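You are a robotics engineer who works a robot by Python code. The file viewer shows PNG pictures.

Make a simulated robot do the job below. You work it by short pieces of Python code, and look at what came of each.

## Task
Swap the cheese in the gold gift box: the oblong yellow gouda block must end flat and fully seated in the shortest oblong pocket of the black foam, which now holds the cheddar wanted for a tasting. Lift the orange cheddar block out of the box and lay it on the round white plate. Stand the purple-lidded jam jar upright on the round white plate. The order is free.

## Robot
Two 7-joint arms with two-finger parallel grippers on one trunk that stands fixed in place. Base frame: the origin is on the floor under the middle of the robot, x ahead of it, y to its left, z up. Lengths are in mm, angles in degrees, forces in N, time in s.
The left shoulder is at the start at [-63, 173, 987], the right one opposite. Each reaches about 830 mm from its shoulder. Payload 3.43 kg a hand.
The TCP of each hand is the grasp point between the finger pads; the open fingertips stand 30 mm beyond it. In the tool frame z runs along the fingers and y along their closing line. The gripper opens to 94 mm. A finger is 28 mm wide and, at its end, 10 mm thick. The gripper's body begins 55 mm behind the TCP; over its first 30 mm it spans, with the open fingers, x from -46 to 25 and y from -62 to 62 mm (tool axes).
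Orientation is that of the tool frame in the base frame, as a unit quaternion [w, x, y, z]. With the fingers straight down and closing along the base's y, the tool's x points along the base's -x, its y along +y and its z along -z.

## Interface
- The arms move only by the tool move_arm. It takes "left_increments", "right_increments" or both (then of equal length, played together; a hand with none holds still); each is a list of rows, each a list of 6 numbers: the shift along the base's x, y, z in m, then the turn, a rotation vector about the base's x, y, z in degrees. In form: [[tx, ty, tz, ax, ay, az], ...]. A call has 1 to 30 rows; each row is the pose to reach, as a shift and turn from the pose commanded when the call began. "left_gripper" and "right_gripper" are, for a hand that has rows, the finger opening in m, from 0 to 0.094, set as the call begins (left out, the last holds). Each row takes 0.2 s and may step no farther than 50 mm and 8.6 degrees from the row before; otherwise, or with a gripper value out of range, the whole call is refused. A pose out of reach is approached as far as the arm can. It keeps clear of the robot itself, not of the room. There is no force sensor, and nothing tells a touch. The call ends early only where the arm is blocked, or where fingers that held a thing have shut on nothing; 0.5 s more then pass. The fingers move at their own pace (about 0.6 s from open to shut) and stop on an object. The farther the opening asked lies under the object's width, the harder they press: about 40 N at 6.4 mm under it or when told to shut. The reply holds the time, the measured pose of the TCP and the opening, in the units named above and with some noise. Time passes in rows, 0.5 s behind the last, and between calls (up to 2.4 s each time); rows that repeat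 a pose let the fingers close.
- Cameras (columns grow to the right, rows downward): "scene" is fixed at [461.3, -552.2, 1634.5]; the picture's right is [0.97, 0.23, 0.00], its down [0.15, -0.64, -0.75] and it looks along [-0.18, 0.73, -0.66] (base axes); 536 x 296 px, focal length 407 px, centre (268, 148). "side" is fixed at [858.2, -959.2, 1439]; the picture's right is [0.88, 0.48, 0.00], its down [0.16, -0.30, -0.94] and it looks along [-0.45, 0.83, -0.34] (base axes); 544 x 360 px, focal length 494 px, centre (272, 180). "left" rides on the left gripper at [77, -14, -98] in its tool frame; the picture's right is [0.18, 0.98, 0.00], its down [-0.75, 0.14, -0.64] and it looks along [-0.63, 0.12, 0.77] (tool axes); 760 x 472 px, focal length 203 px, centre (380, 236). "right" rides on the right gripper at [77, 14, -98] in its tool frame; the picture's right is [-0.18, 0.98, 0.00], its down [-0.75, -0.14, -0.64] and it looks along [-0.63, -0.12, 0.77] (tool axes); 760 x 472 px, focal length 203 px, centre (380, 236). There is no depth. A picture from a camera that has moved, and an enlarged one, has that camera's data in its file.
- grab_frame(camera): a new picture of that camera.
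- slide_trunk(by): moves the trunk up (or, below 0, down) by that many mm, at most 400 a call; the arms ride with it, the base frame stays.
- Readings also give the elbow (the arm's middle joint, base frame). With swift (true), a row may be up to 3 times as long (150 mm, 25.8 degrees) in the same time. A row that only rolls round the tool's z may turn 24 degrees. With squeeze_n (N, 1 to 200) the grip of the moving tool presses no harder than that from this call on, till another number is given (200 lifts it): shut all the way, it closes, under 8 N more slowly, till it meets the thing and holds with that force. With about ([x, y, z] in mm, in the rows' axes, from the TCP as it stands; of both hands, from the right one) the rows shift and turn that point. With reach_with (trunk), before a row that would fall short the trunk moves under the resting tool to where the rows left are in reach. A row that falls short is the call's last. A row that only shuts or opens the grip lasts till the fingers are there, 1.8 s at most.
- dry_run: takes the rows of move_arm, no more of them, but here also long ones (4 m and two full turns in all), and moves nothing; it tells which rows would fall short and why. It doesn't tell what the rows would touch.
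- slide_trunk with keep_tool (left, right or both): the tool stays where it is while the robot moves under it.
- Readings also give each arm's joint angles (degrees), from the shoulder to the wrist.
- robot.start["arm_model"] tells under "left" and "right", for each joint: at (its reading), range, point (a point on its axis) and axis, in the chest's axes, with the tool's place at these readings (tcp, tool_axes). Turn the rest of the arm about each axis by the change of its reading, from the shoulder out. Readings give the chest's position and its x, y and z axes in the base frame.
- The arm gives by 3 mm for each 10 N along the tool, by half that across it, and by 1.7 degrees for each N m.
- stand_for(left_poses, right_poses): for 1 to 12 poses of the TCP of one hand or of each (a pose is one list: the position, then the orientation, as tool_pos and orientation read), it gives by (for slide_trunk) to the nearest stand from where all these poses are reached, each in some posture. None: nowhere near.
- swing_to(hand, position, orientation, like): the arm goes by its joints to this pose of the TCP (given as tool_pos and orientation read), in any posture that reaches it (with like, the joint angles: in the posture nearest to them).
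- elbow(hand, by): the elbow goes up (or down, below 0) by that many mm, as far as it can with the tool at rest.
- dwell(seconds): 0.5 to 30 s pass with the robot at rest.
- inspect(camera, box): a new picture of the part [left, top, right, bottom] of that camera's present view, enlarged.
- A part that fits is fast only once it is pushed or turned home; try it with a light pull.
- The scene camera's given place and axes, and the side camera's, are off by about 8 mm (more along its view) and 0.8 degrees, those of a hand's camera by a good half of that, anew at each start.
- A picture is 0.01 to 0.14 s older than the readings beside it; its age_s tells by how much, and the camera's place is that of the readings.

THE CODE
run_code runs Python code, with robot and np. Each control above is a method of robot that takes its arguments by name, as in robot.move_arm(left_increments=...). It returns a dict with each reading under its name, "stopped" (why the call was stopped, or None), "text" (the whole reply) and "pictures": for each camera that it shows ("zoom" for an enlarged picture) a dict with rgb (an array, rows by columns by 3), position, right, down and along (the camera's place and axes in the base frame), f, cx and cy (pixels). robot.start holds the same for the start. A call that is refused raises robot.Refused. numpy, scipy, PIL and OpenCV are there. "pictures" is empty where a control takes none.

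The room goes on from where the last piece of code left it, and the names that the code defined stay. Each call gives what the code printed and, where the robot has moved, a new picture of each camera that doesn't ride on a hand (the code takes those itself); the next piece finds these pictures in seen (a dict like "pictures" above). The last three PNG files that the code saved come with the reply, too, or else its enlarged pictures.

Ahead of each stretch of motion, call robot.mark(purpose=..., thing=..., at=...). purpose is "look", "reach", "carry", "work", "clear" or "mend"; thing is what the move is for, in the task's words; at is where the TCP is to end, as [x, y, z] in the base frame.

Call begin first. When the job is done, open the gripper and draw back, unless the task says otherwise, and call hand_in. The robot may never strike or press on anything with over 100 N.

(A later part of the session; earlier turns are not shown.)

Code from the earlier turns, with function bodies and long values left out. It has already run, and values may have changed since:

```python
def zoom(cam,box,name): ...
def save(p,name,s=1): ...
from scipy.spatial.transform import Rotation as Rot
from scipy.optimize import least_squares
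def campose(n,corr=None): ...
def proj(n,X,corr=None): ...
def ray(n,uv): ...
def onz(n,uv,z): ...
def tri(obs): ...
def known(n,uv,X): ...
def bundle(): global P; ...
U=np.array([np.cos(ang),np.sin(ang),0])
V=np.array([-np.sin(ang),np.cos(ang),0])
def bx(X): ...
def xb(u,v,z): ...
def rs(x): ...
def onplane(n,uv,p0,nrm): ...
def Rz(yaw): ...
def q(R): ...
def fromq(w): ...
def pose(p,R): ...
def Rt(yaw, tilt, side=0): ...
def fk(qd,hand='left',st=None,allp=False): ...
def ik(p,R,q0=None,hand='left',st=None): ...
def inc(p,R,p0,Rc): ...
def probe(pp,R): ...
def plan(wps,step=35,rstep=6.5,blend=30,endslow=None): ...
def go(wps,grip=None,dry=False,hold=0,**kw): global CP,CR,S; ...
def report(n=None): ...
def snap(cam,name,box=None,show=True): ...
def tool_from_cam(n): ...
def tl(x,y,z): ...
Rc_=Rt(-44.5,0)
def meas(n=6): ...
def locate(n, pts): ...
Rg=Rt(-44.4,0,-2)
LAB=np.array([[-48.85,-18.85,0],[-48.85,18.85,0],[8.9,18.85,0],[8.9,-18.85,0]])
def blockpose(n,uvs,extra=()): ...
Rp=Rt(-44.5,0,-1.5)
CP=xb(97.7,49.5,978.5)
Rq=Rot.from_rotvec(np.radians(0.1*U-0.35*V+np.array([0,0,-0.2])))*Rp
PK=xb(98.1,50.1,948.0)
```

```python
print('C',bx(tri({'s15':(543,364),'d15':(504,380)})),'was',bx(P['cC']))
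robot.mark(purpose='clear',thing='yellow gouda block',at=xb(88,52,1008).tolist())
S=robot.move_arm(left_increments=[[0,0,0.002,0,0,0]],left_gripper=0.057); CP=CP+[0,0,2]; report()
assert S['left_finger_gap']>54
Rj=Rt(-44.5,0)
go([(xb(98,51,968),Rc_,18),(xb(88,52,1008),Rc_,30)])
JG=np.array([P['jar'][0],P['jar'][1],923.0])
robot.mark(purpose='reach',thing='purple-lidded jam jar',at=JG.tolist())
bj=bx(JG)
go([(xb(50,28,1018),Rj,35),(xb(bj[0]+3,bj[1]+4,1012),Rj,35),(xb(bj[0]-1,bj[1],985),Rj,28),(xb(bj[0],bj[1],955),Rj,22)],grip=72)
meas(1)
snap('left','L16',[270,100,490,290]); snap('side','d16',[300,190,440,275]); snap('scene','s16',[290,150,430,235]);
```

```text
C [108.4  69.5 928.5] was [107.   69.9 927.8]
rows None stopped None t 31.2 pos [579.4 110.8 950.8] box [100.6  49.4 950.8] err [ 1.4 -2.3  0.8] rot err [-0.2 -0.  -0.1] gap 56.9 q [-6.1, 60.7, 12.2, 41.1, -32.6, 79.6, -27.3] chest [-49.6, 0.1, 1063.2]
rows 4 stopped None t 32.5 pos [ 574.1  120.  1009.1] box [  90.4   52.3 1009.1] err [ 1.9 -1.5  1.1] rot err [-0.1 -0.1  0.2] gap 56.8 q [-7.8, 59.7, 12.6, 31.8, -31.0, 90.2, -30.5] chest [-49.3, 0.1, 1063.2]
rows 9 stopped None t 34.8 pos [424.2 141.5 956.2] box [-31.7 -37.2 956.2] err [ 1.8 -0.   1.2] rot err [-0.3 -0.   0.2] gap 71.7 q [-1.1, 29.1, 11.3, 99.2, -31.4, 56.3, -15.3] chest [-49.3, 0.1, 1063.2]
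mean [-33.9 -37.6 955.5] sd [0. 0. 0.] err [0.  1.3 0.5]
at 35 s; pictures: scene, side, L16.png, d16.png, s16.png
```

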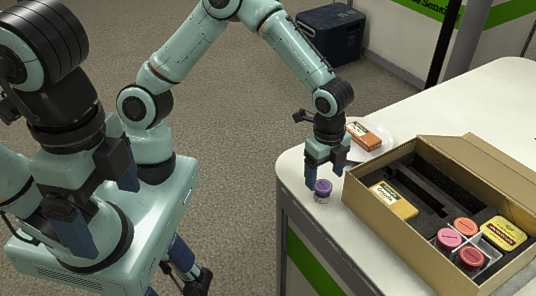

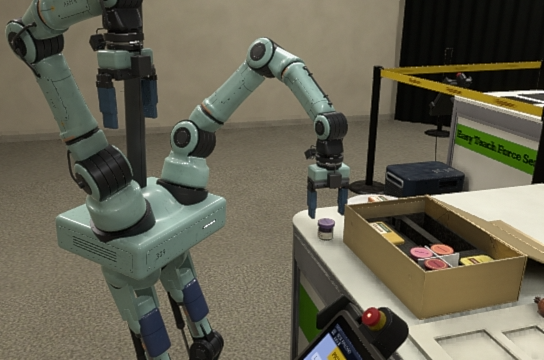

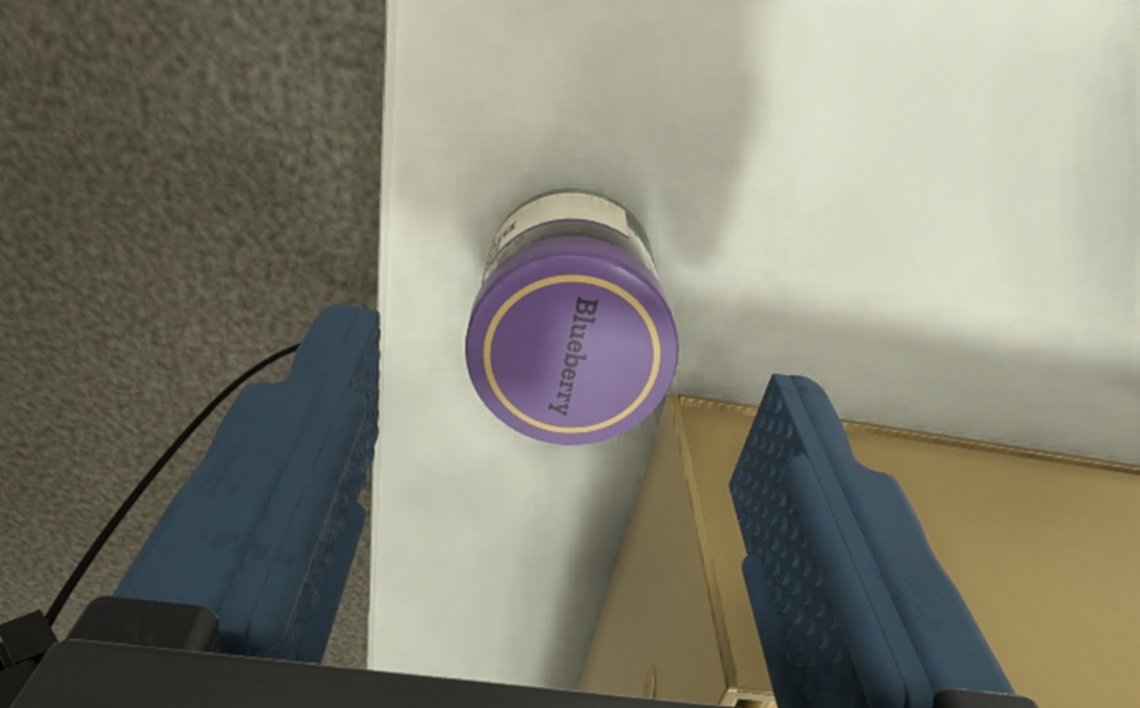

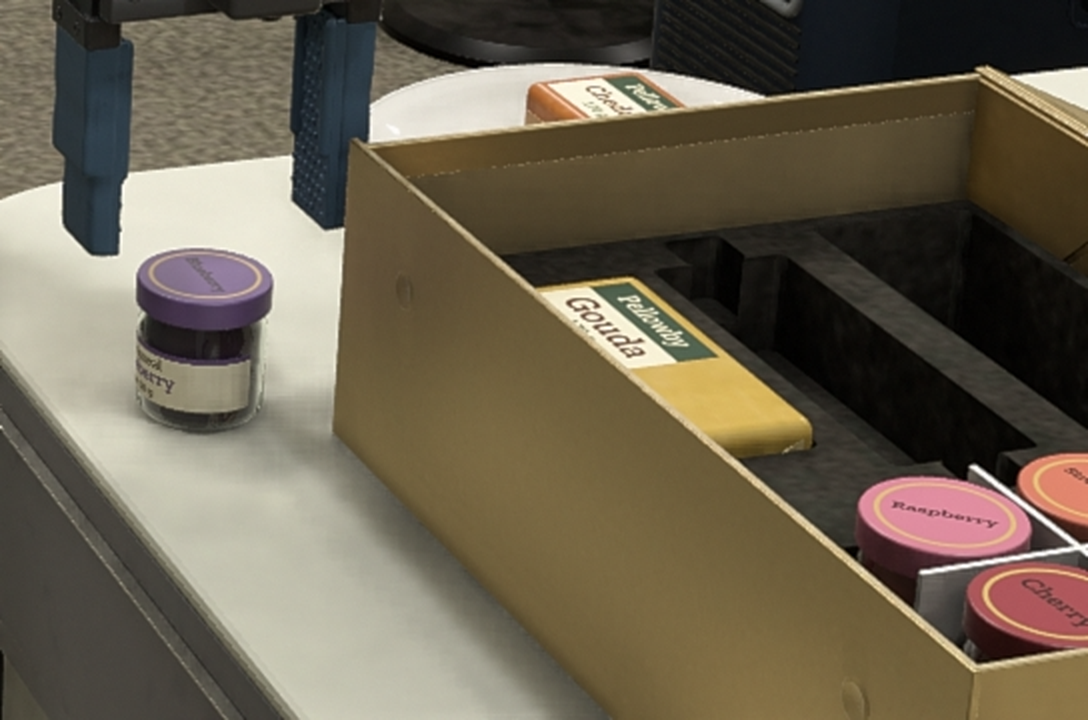

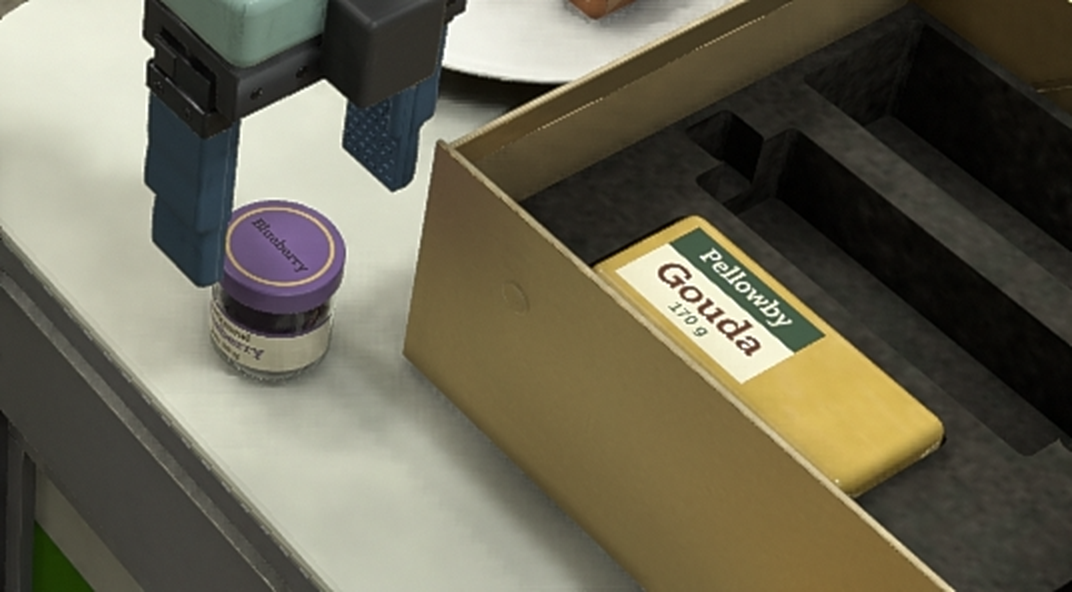

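```python
snap('side','d17',[350,200,440,260]); snap('scene','s17',[345,155,455,225]);
pts=np.array([onz('L16',uv,907.6)[:2] for uv in [(487,350),(570,278),(658,355),(570,430),(510,302),(635,302),(510,405),(635,406)]])
r=least_squares(lambda x:np.linalg.norm(pts-x[:2],axis=1)-x[2],[422,141,18]); print(r.x,bx([*r.x[:2],0]),r.fun)
```

```text
[422.3 143.7  18. ] [-34.7 -37.    0. ] [ 0.1 -0.1  0.1 -0.1  0.  -0.  -0.1  0.1]
at 35 s; pictures: d17.png, s17.png
```

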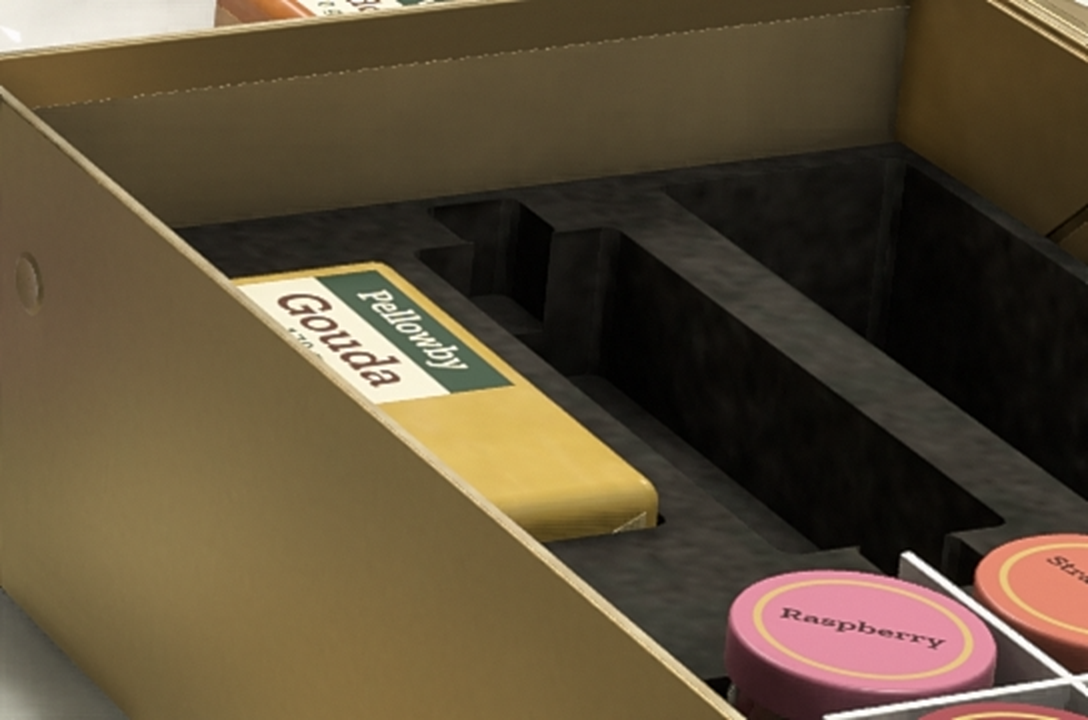

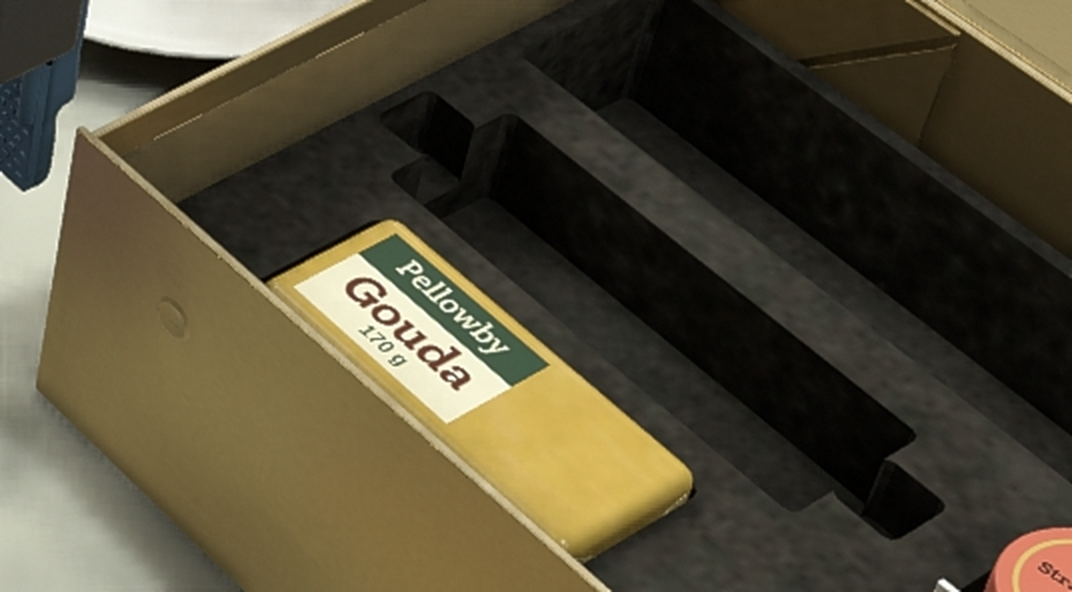

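```python
for k,a,b_ in (('cB',(396,234),(375,270)),('cC',(551,364),(515,385)),('cE',(359,252),(315,277)),('cF',(513,386),(450,395))): print(k,bx(tri({'s17':a,'d17':b_})),'was',bx(P[k]))
CP=xb(-32.6,-38.6,955.7)
robot.mark(purpose='reach',thing='purple-lidded jam jar',at=JG.tolist())
go([(JG,Rj,14)])
meas(1)
snap('left','L18',[270,100,490,290]); snap('side','d18',[300,190,370,250]);
```

```text
cB [ 51.6  72.  927.5] was [ 49.6  69.8 927.5]
cC [109.1  71.9 927.5] was [107.   69.9 927.8]
cE [ 51.   58.6 927.4] was [ 49.6  55.8 927.7]
cF [109.   57.6 927.3] was [107.3  55.7 927.7]
rows 4 stopped None t 36.0 pos [424.2 140.9 921.7] box [-31.3 -37.6 921.7] err [ 1.8 -0.6 -1.3] rot err [-0.3 -0.   0.2] gap 71.7 q [0.7, 32.4, 11.9, 100.8, -34.5, 52.1, -13.0] chest [-49.4, 0.2, 1063.2]
mean [-31.4 -38.  922. ] sd [0. 0. 0.] err [ 1.5 -0.8 -1. ]
at 36 s; pictures: scene, side, L18.png, d18.png
```

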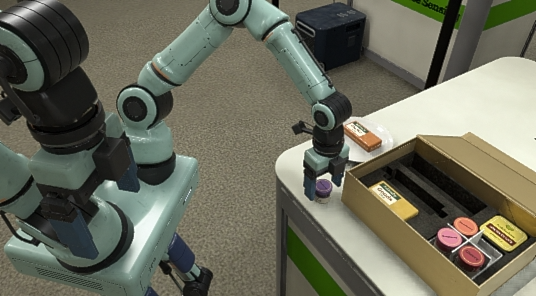

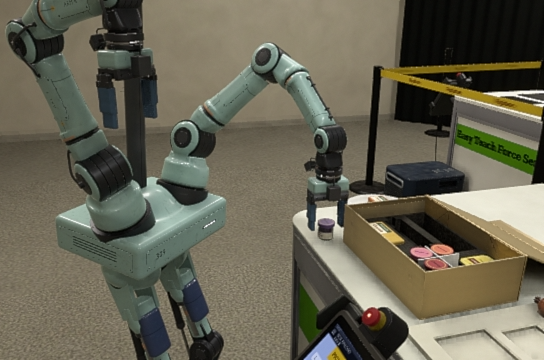

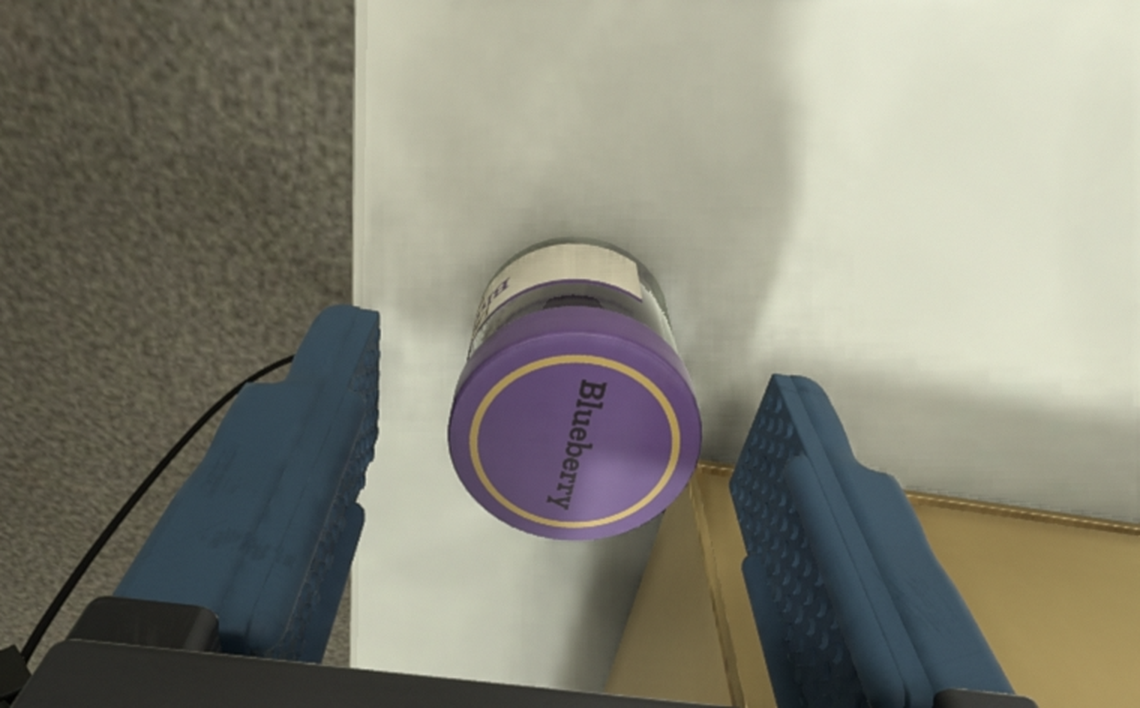

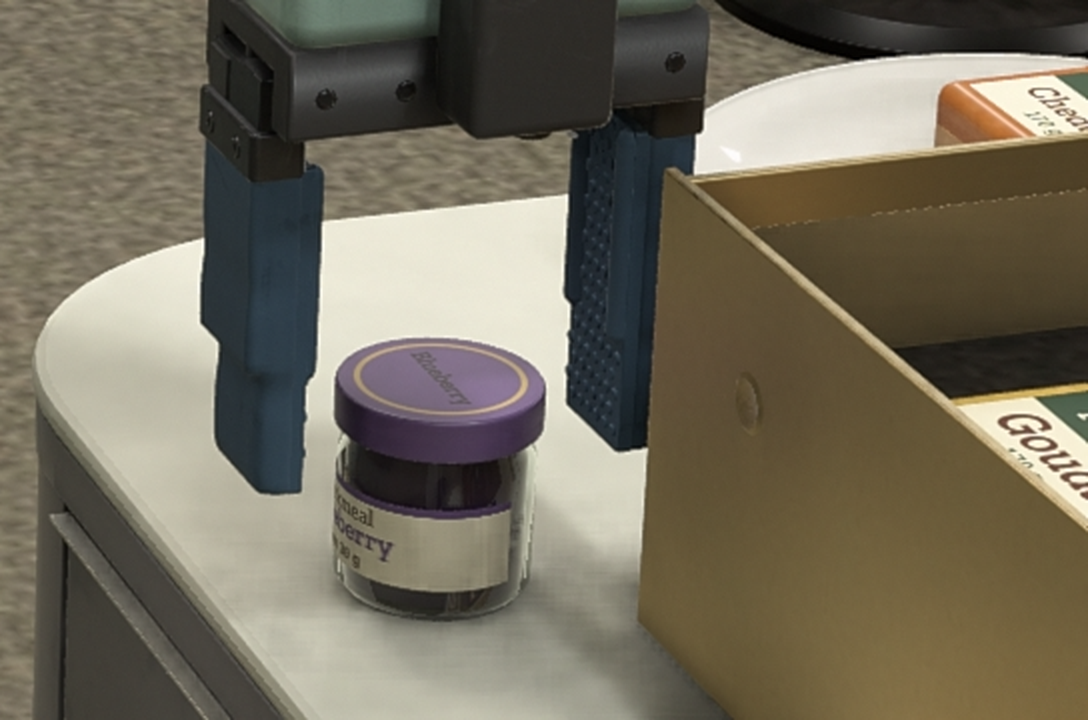

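```python
CP=xb(-32,-38,922.0)
S=robot.move_arm(left_increments=[[0,0,0,0,0,0]],left_gripper=0,squeeze_n=15); report()
snap('left','L19',[270,100,490,290],show=False)
assert 40<S['left_finger_gap']<48
JP=xb(-145.5,138.5,928)
robot.mark(purpose='carry',thing='purple-lidded jam jar',at=JP.tolist())
go([(xb(-38,-35,950),Rj,20),(xb(-80,25,972),Rj,32),(xb(-138,125,968),Rj,32),(xb(-145.5,137,942),Rj,18)])
meas(1)
snap('left','L20',[250,70,530,300]); snap('scene','s20',[320,112,400,168]); snap('right','r20',[600,150,760,270]);
```

```text
rows None stopped None t 38.6 pos [424.1 140.9 922.1] box [-31.4 -37.7 922.1] err [ 0.7 -0.2  0.1] rot err [-0.3 -0.   0.2] gap 44.6 q [0.7, 32.3, 11.9, 100.8, -34.4, 52.1, -13.0] chest [-49.4, 0.1, 1063.2]
rows 11 stopped None t 41.5 pos [464.9 344.5 942. ] box [-144.7  136.3  942. ] err [ 0.1 -1.1  0. ] rot err [-0.1  0.   0.3] gap 44.6 q [20.5, 33.3, 9.9, 79.6, -27.4, 61.8, -45.6] chest [-49.3, 0.1, 1063.2]
mean [-146.1  135.8  942.5] sd [0. 0. 0.] err [-1.3 -0.5  0.5]
at 41 s; pictures: scene, side, L20.png, s20.png, r20.png
```

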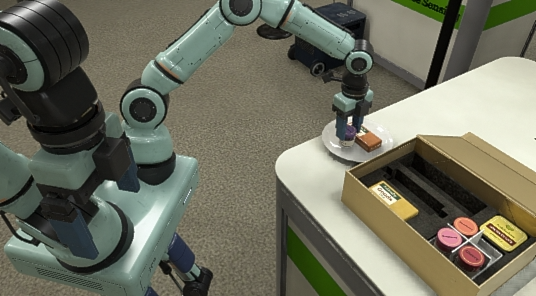

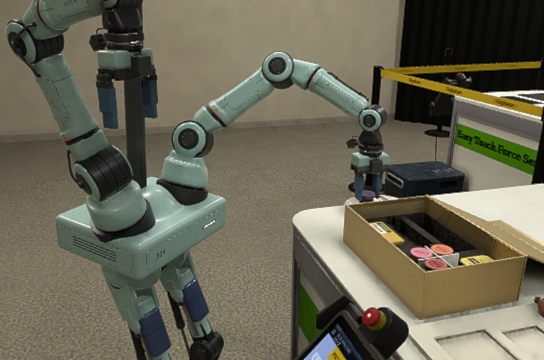

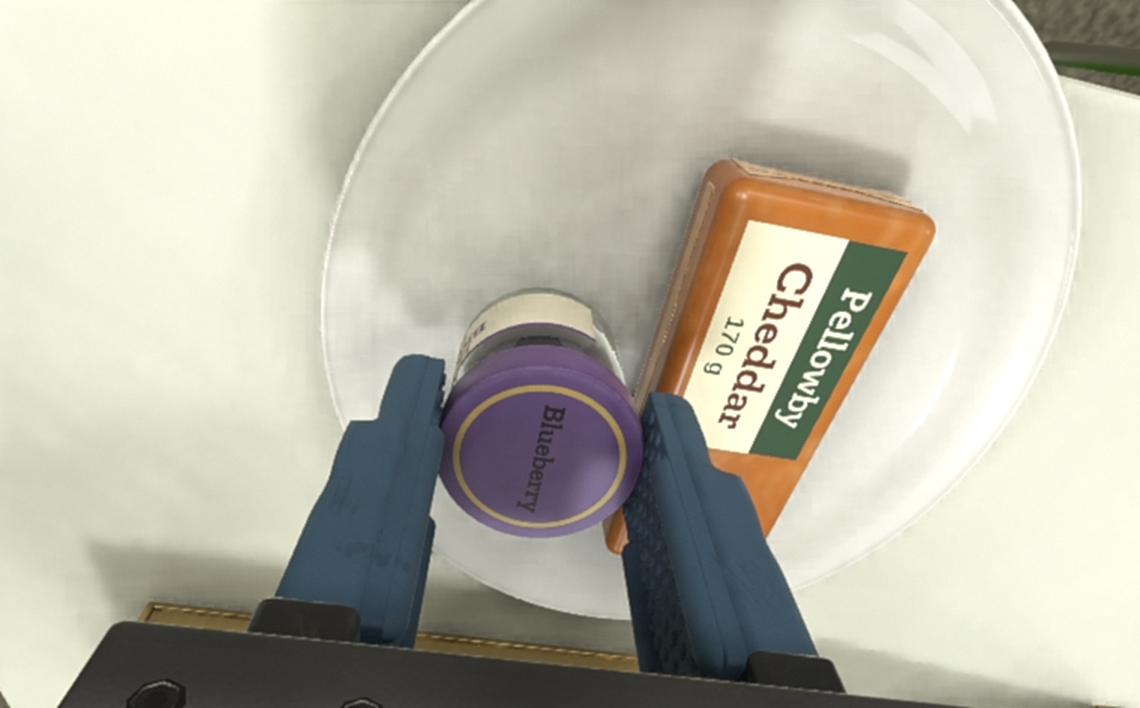

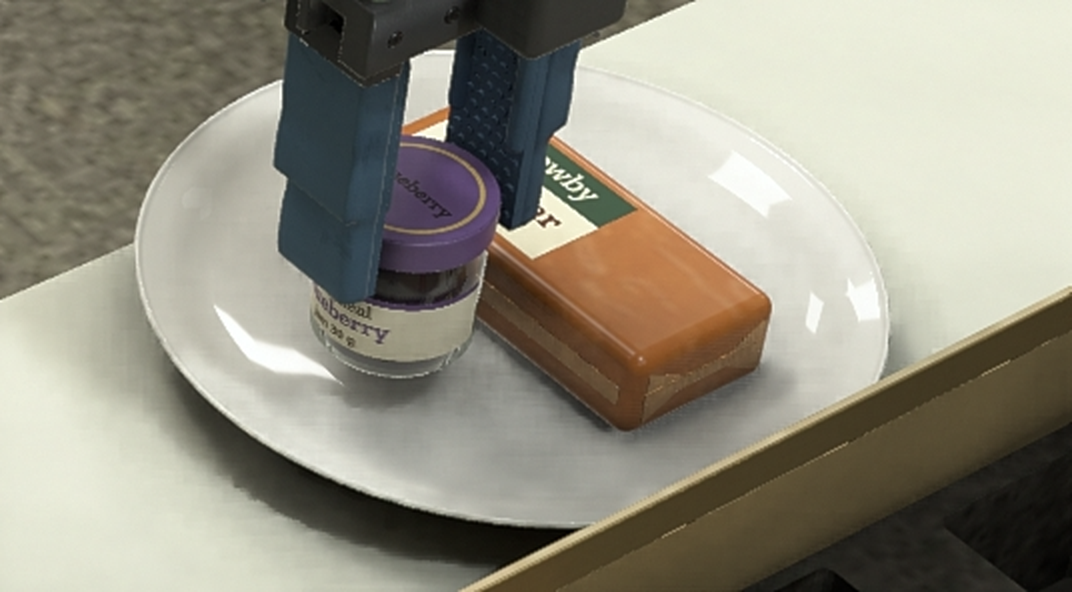

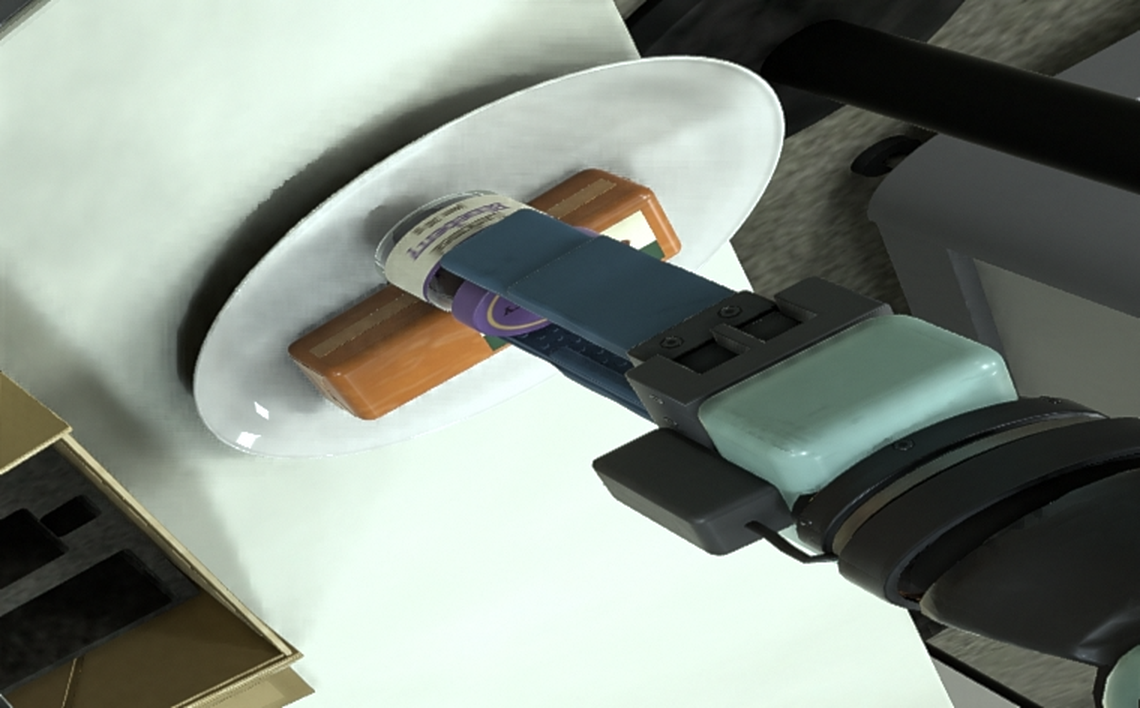

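```python
print('C',bx(tri({'s20':(638,208),'L20':(797,461)})),'F',bx(tri({'s20':(598,229),'L20':(748,455)})),'A',bx(tri({'r20':(641,211),'L20':(749,220)})))
CP=xb(-145.4,136.1,942.2)
JP=xb(-145.5,138.5,927.0)
robot.mark(purpose='carry',thing='purple-lidded jam jar',at=JP.tolist())
go([(xb(-145.5,138.5,935),Rj,6),(JP,Rj,4)])
meas(1)
snap('left','L21',[250,70,530,300]); snap('scene','s21',[320,112,400,168]); snap('right','r21',[600,150,760,270]);
```

```text
C [-136.5  211.6  893.1] F [-136.   197.   892.8] A [-192.8  175.8  889.2]
rows 5 stopped None t 42.7 pos [468.1 346.1 928.9] box [-143.5  139.7  928.9] err [ 2.3 -0.6  1.9] rot err [-0.1  0.   0.3] gap 44.6 q [20.9, 34.6, 9.6, 79.6, -27.7, 60.3, -45.7] chest [-49.5, 0.0, 1063.2]
mean [-145.5  138.5  929. ] sd [0. 0. 0.] err [ 0. -0.  2.]
at 43 s; pictures: scene, side, L21.png, s21.png, r21.png
```

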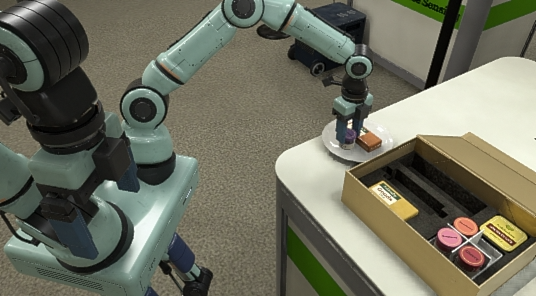

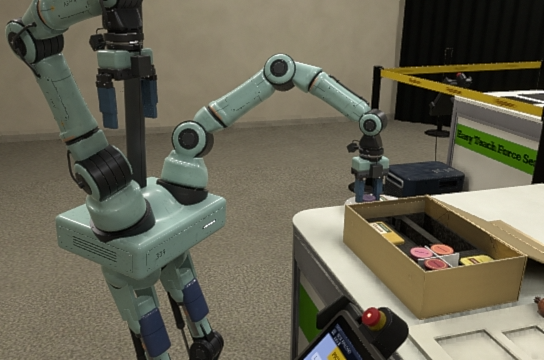

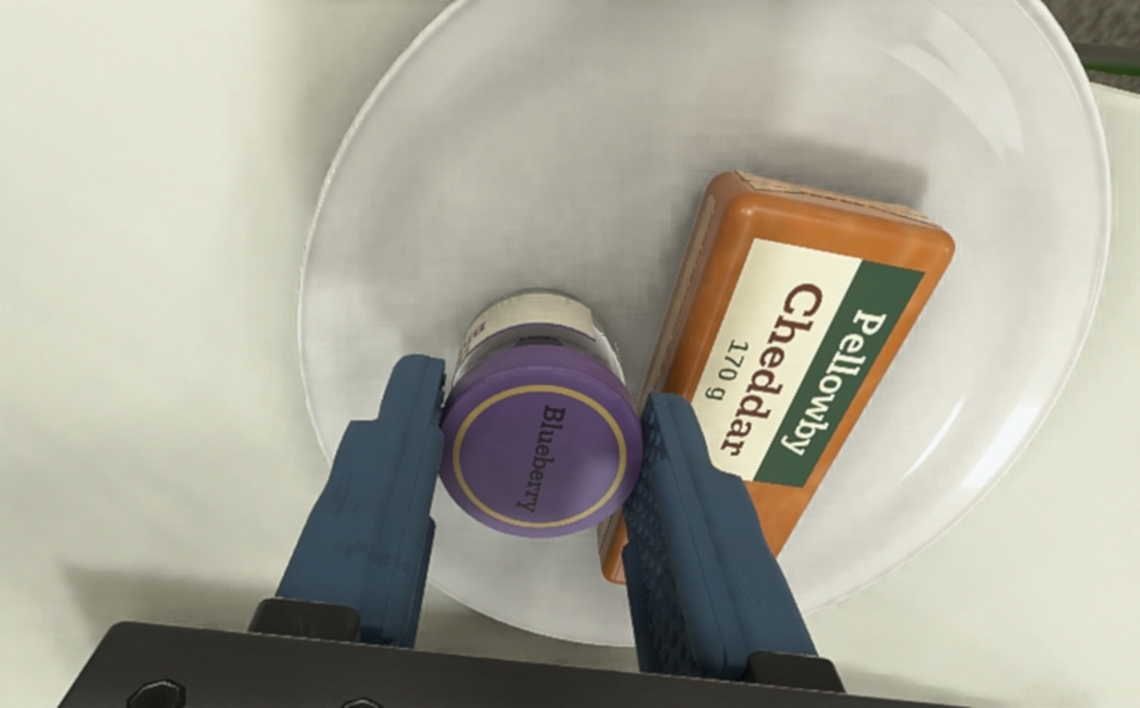

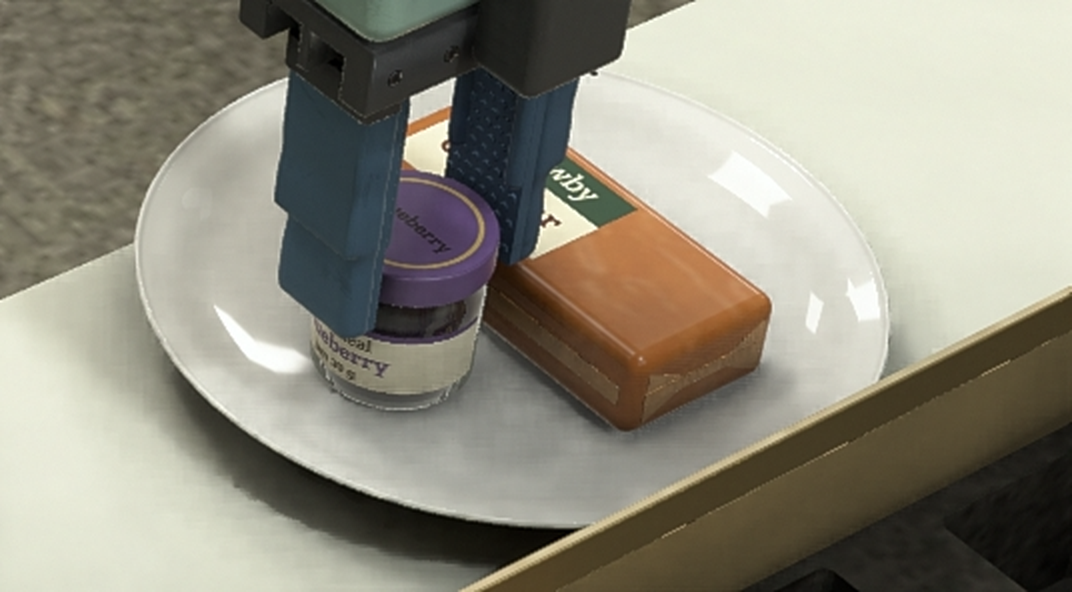

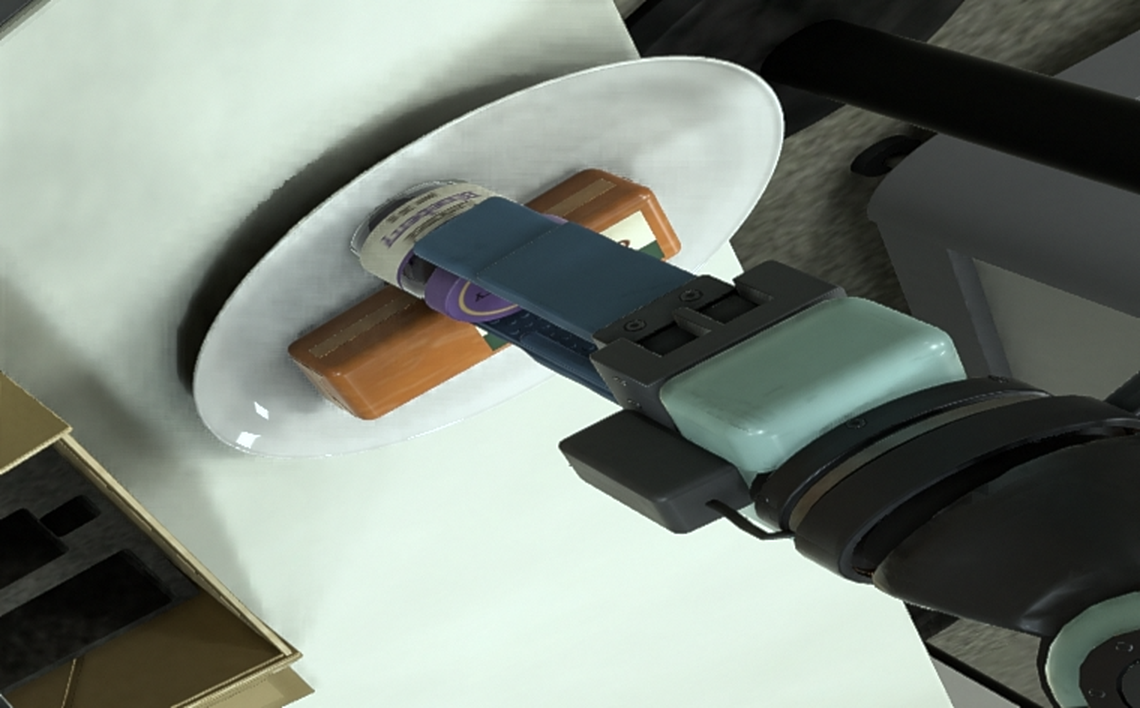

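```python
END=np.array([385,335,1090.])
robot.mark(purpose='clear',thing='purple-lidded jam jar',at=END.tolist())
S=robot.move_arm(left_increments=[[0,0,0.002,0,0,0]],left_gripper=0.075); CP=CP+[0,0,2]; report()
assert S['left_finger_gap']>55
go([(CP+[0,0,50],Rj,22),(END,Rj,38)],grip=94)
snap('left','L22',[260,120,480,300]); snap('scene','s22',[310,105,536,296]); snap('side','d22',[330,175,450,260]);
```

```text
rows None stopped None t 43.4 pos [468.  346.1 928.6] box [-143.6  139.6  928.6] err [ 2.2 -0.6 -0.4] rot err [-0.1 -0.1  0.3] gap 74.6 q [20.9, 34.5, 9.5, 79.6, -27.7, 60.3, -45.7] chest [-49.5, 0.0, 1063.2]
rows 8 stopped None t 45.4 pos [ 386.2  334.8 1090.4] box [-194.1   74.3 1090.4] err [ 1.2 -0.2  0.4] rot err [-0.1 -0.1  0.3] gap 93.8 q [19.1, 10.7, 11.9, 88.2, -22.1, 75.4, -48.0] chest [-49.4, 0.1, 1063.2]
at 45 s; pictures: scene, side, L22.png, s22.png, d22.png
```

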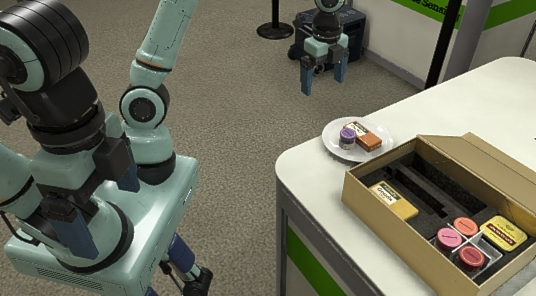

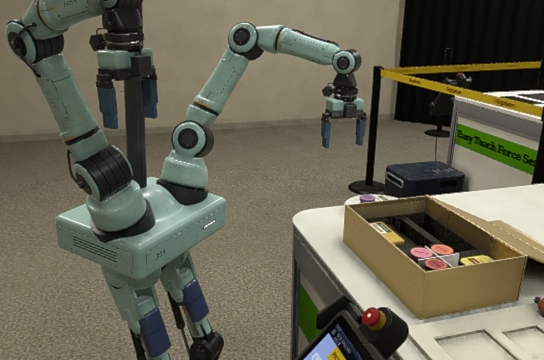

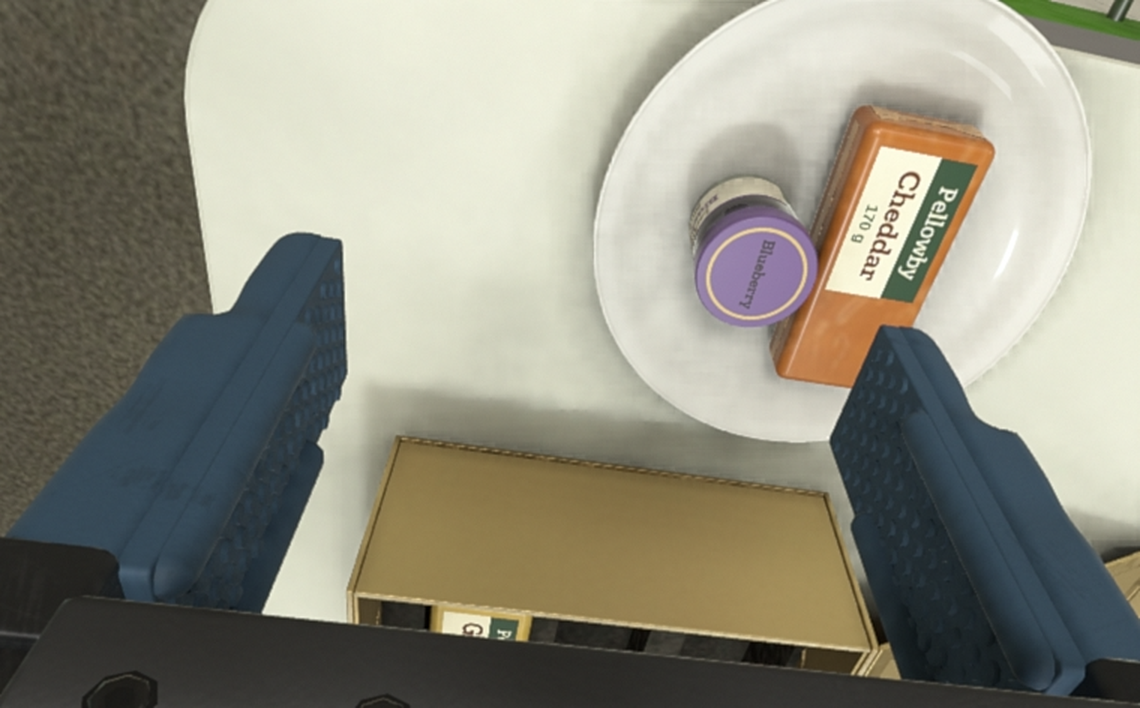

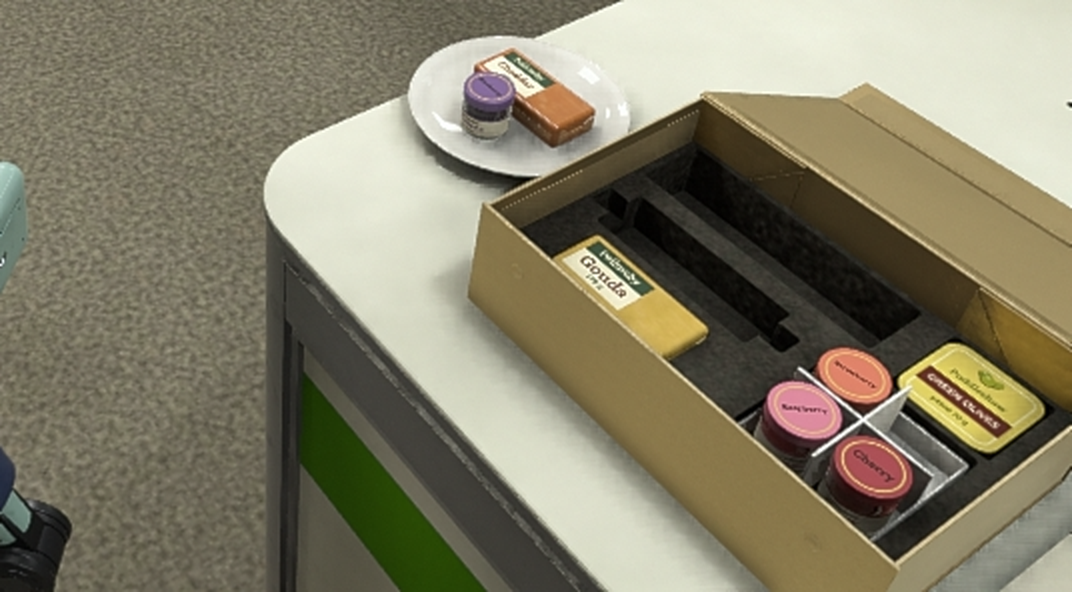

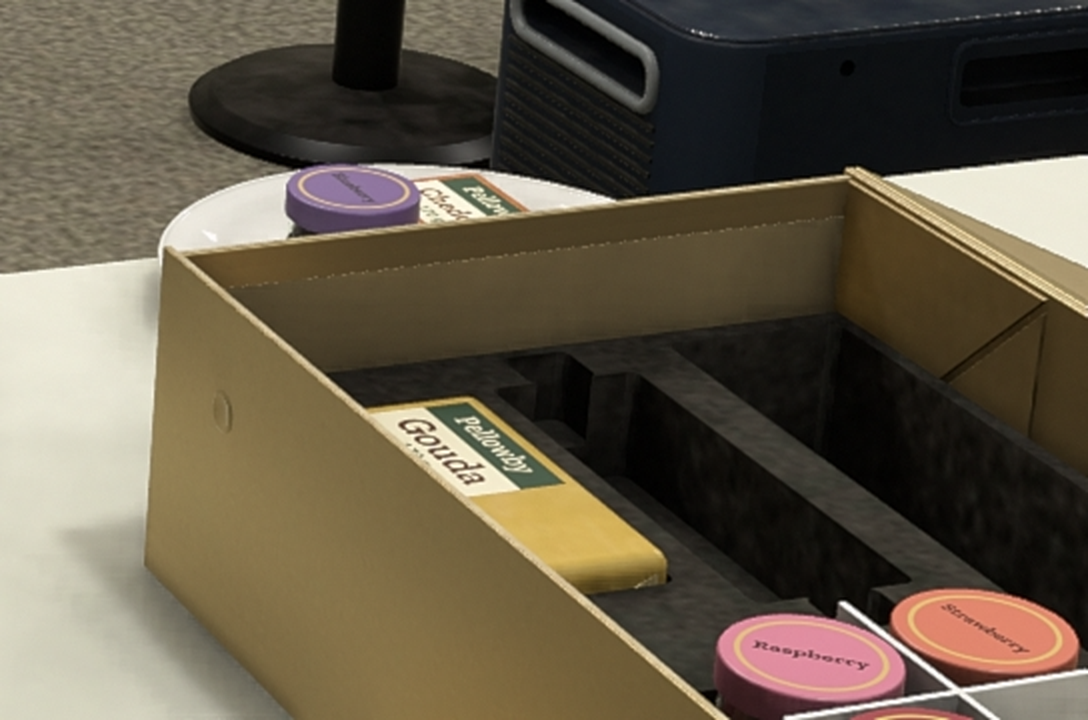

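```python
snap('side','d23',[350,200,440,260]); snap('scene','s23',[345,155,455,225]); snap('scene','s24',[320,112,400,168]);
```

```text
at 45 s; pictures: d23.png, s23.png, s24.png
```

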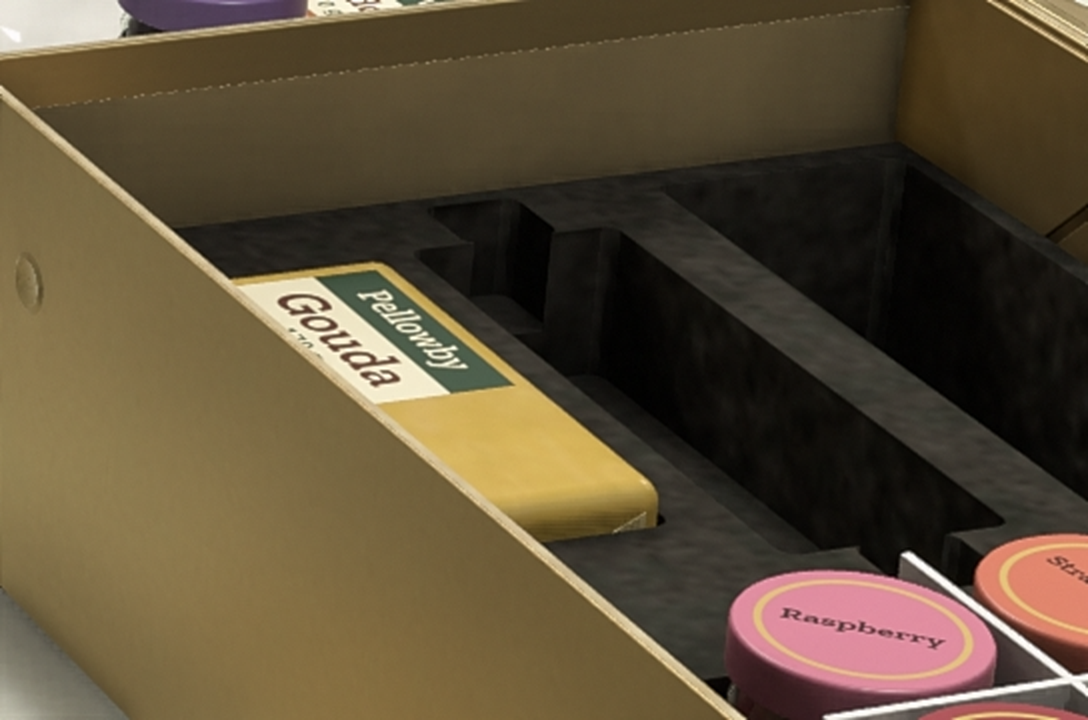

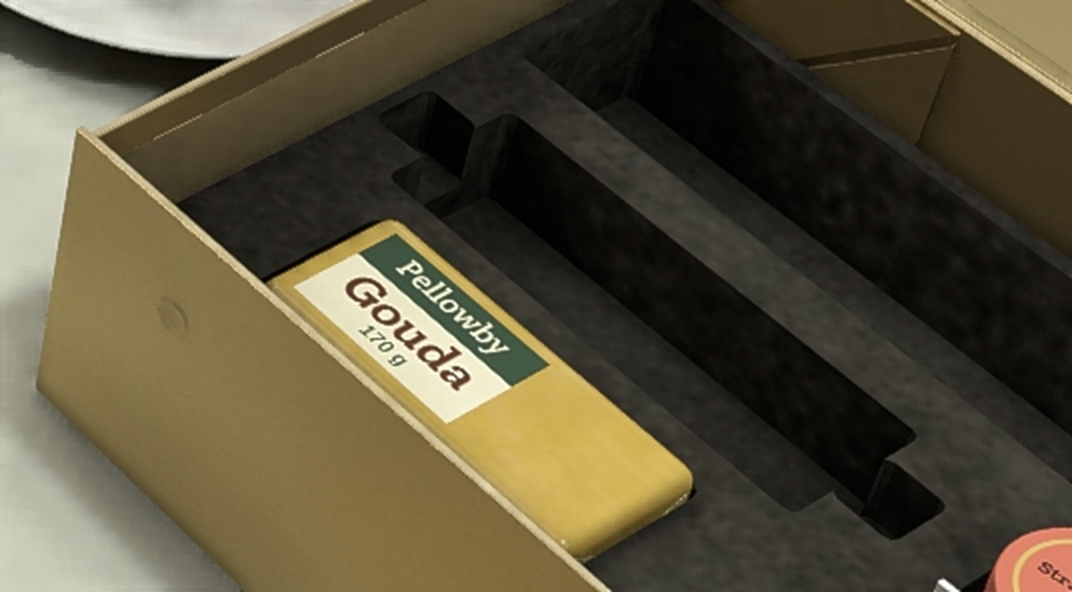

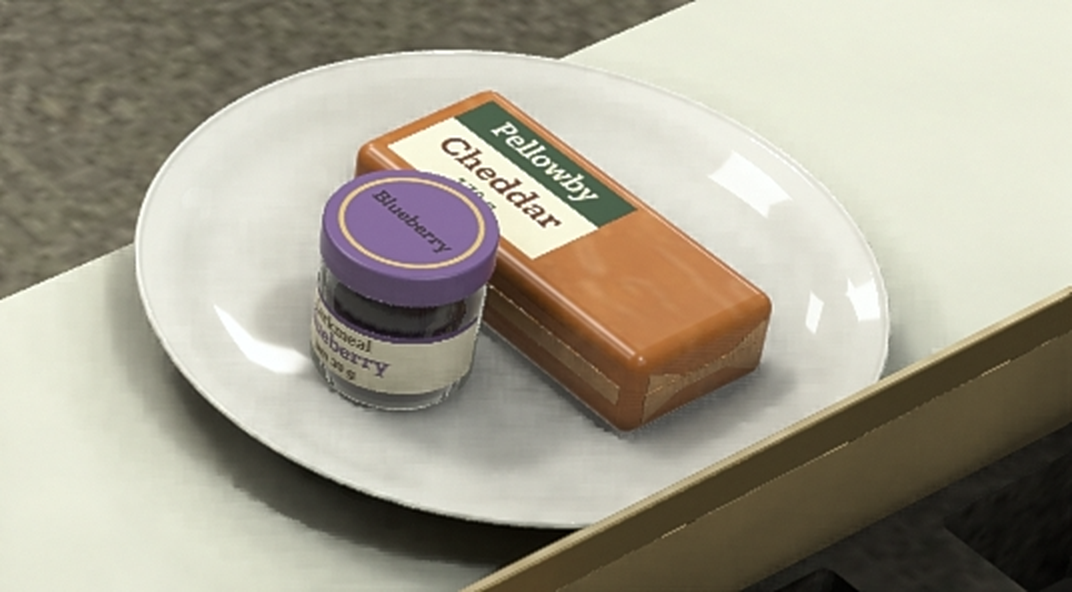

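Request:
hand_in()

```text
Handed in.
```

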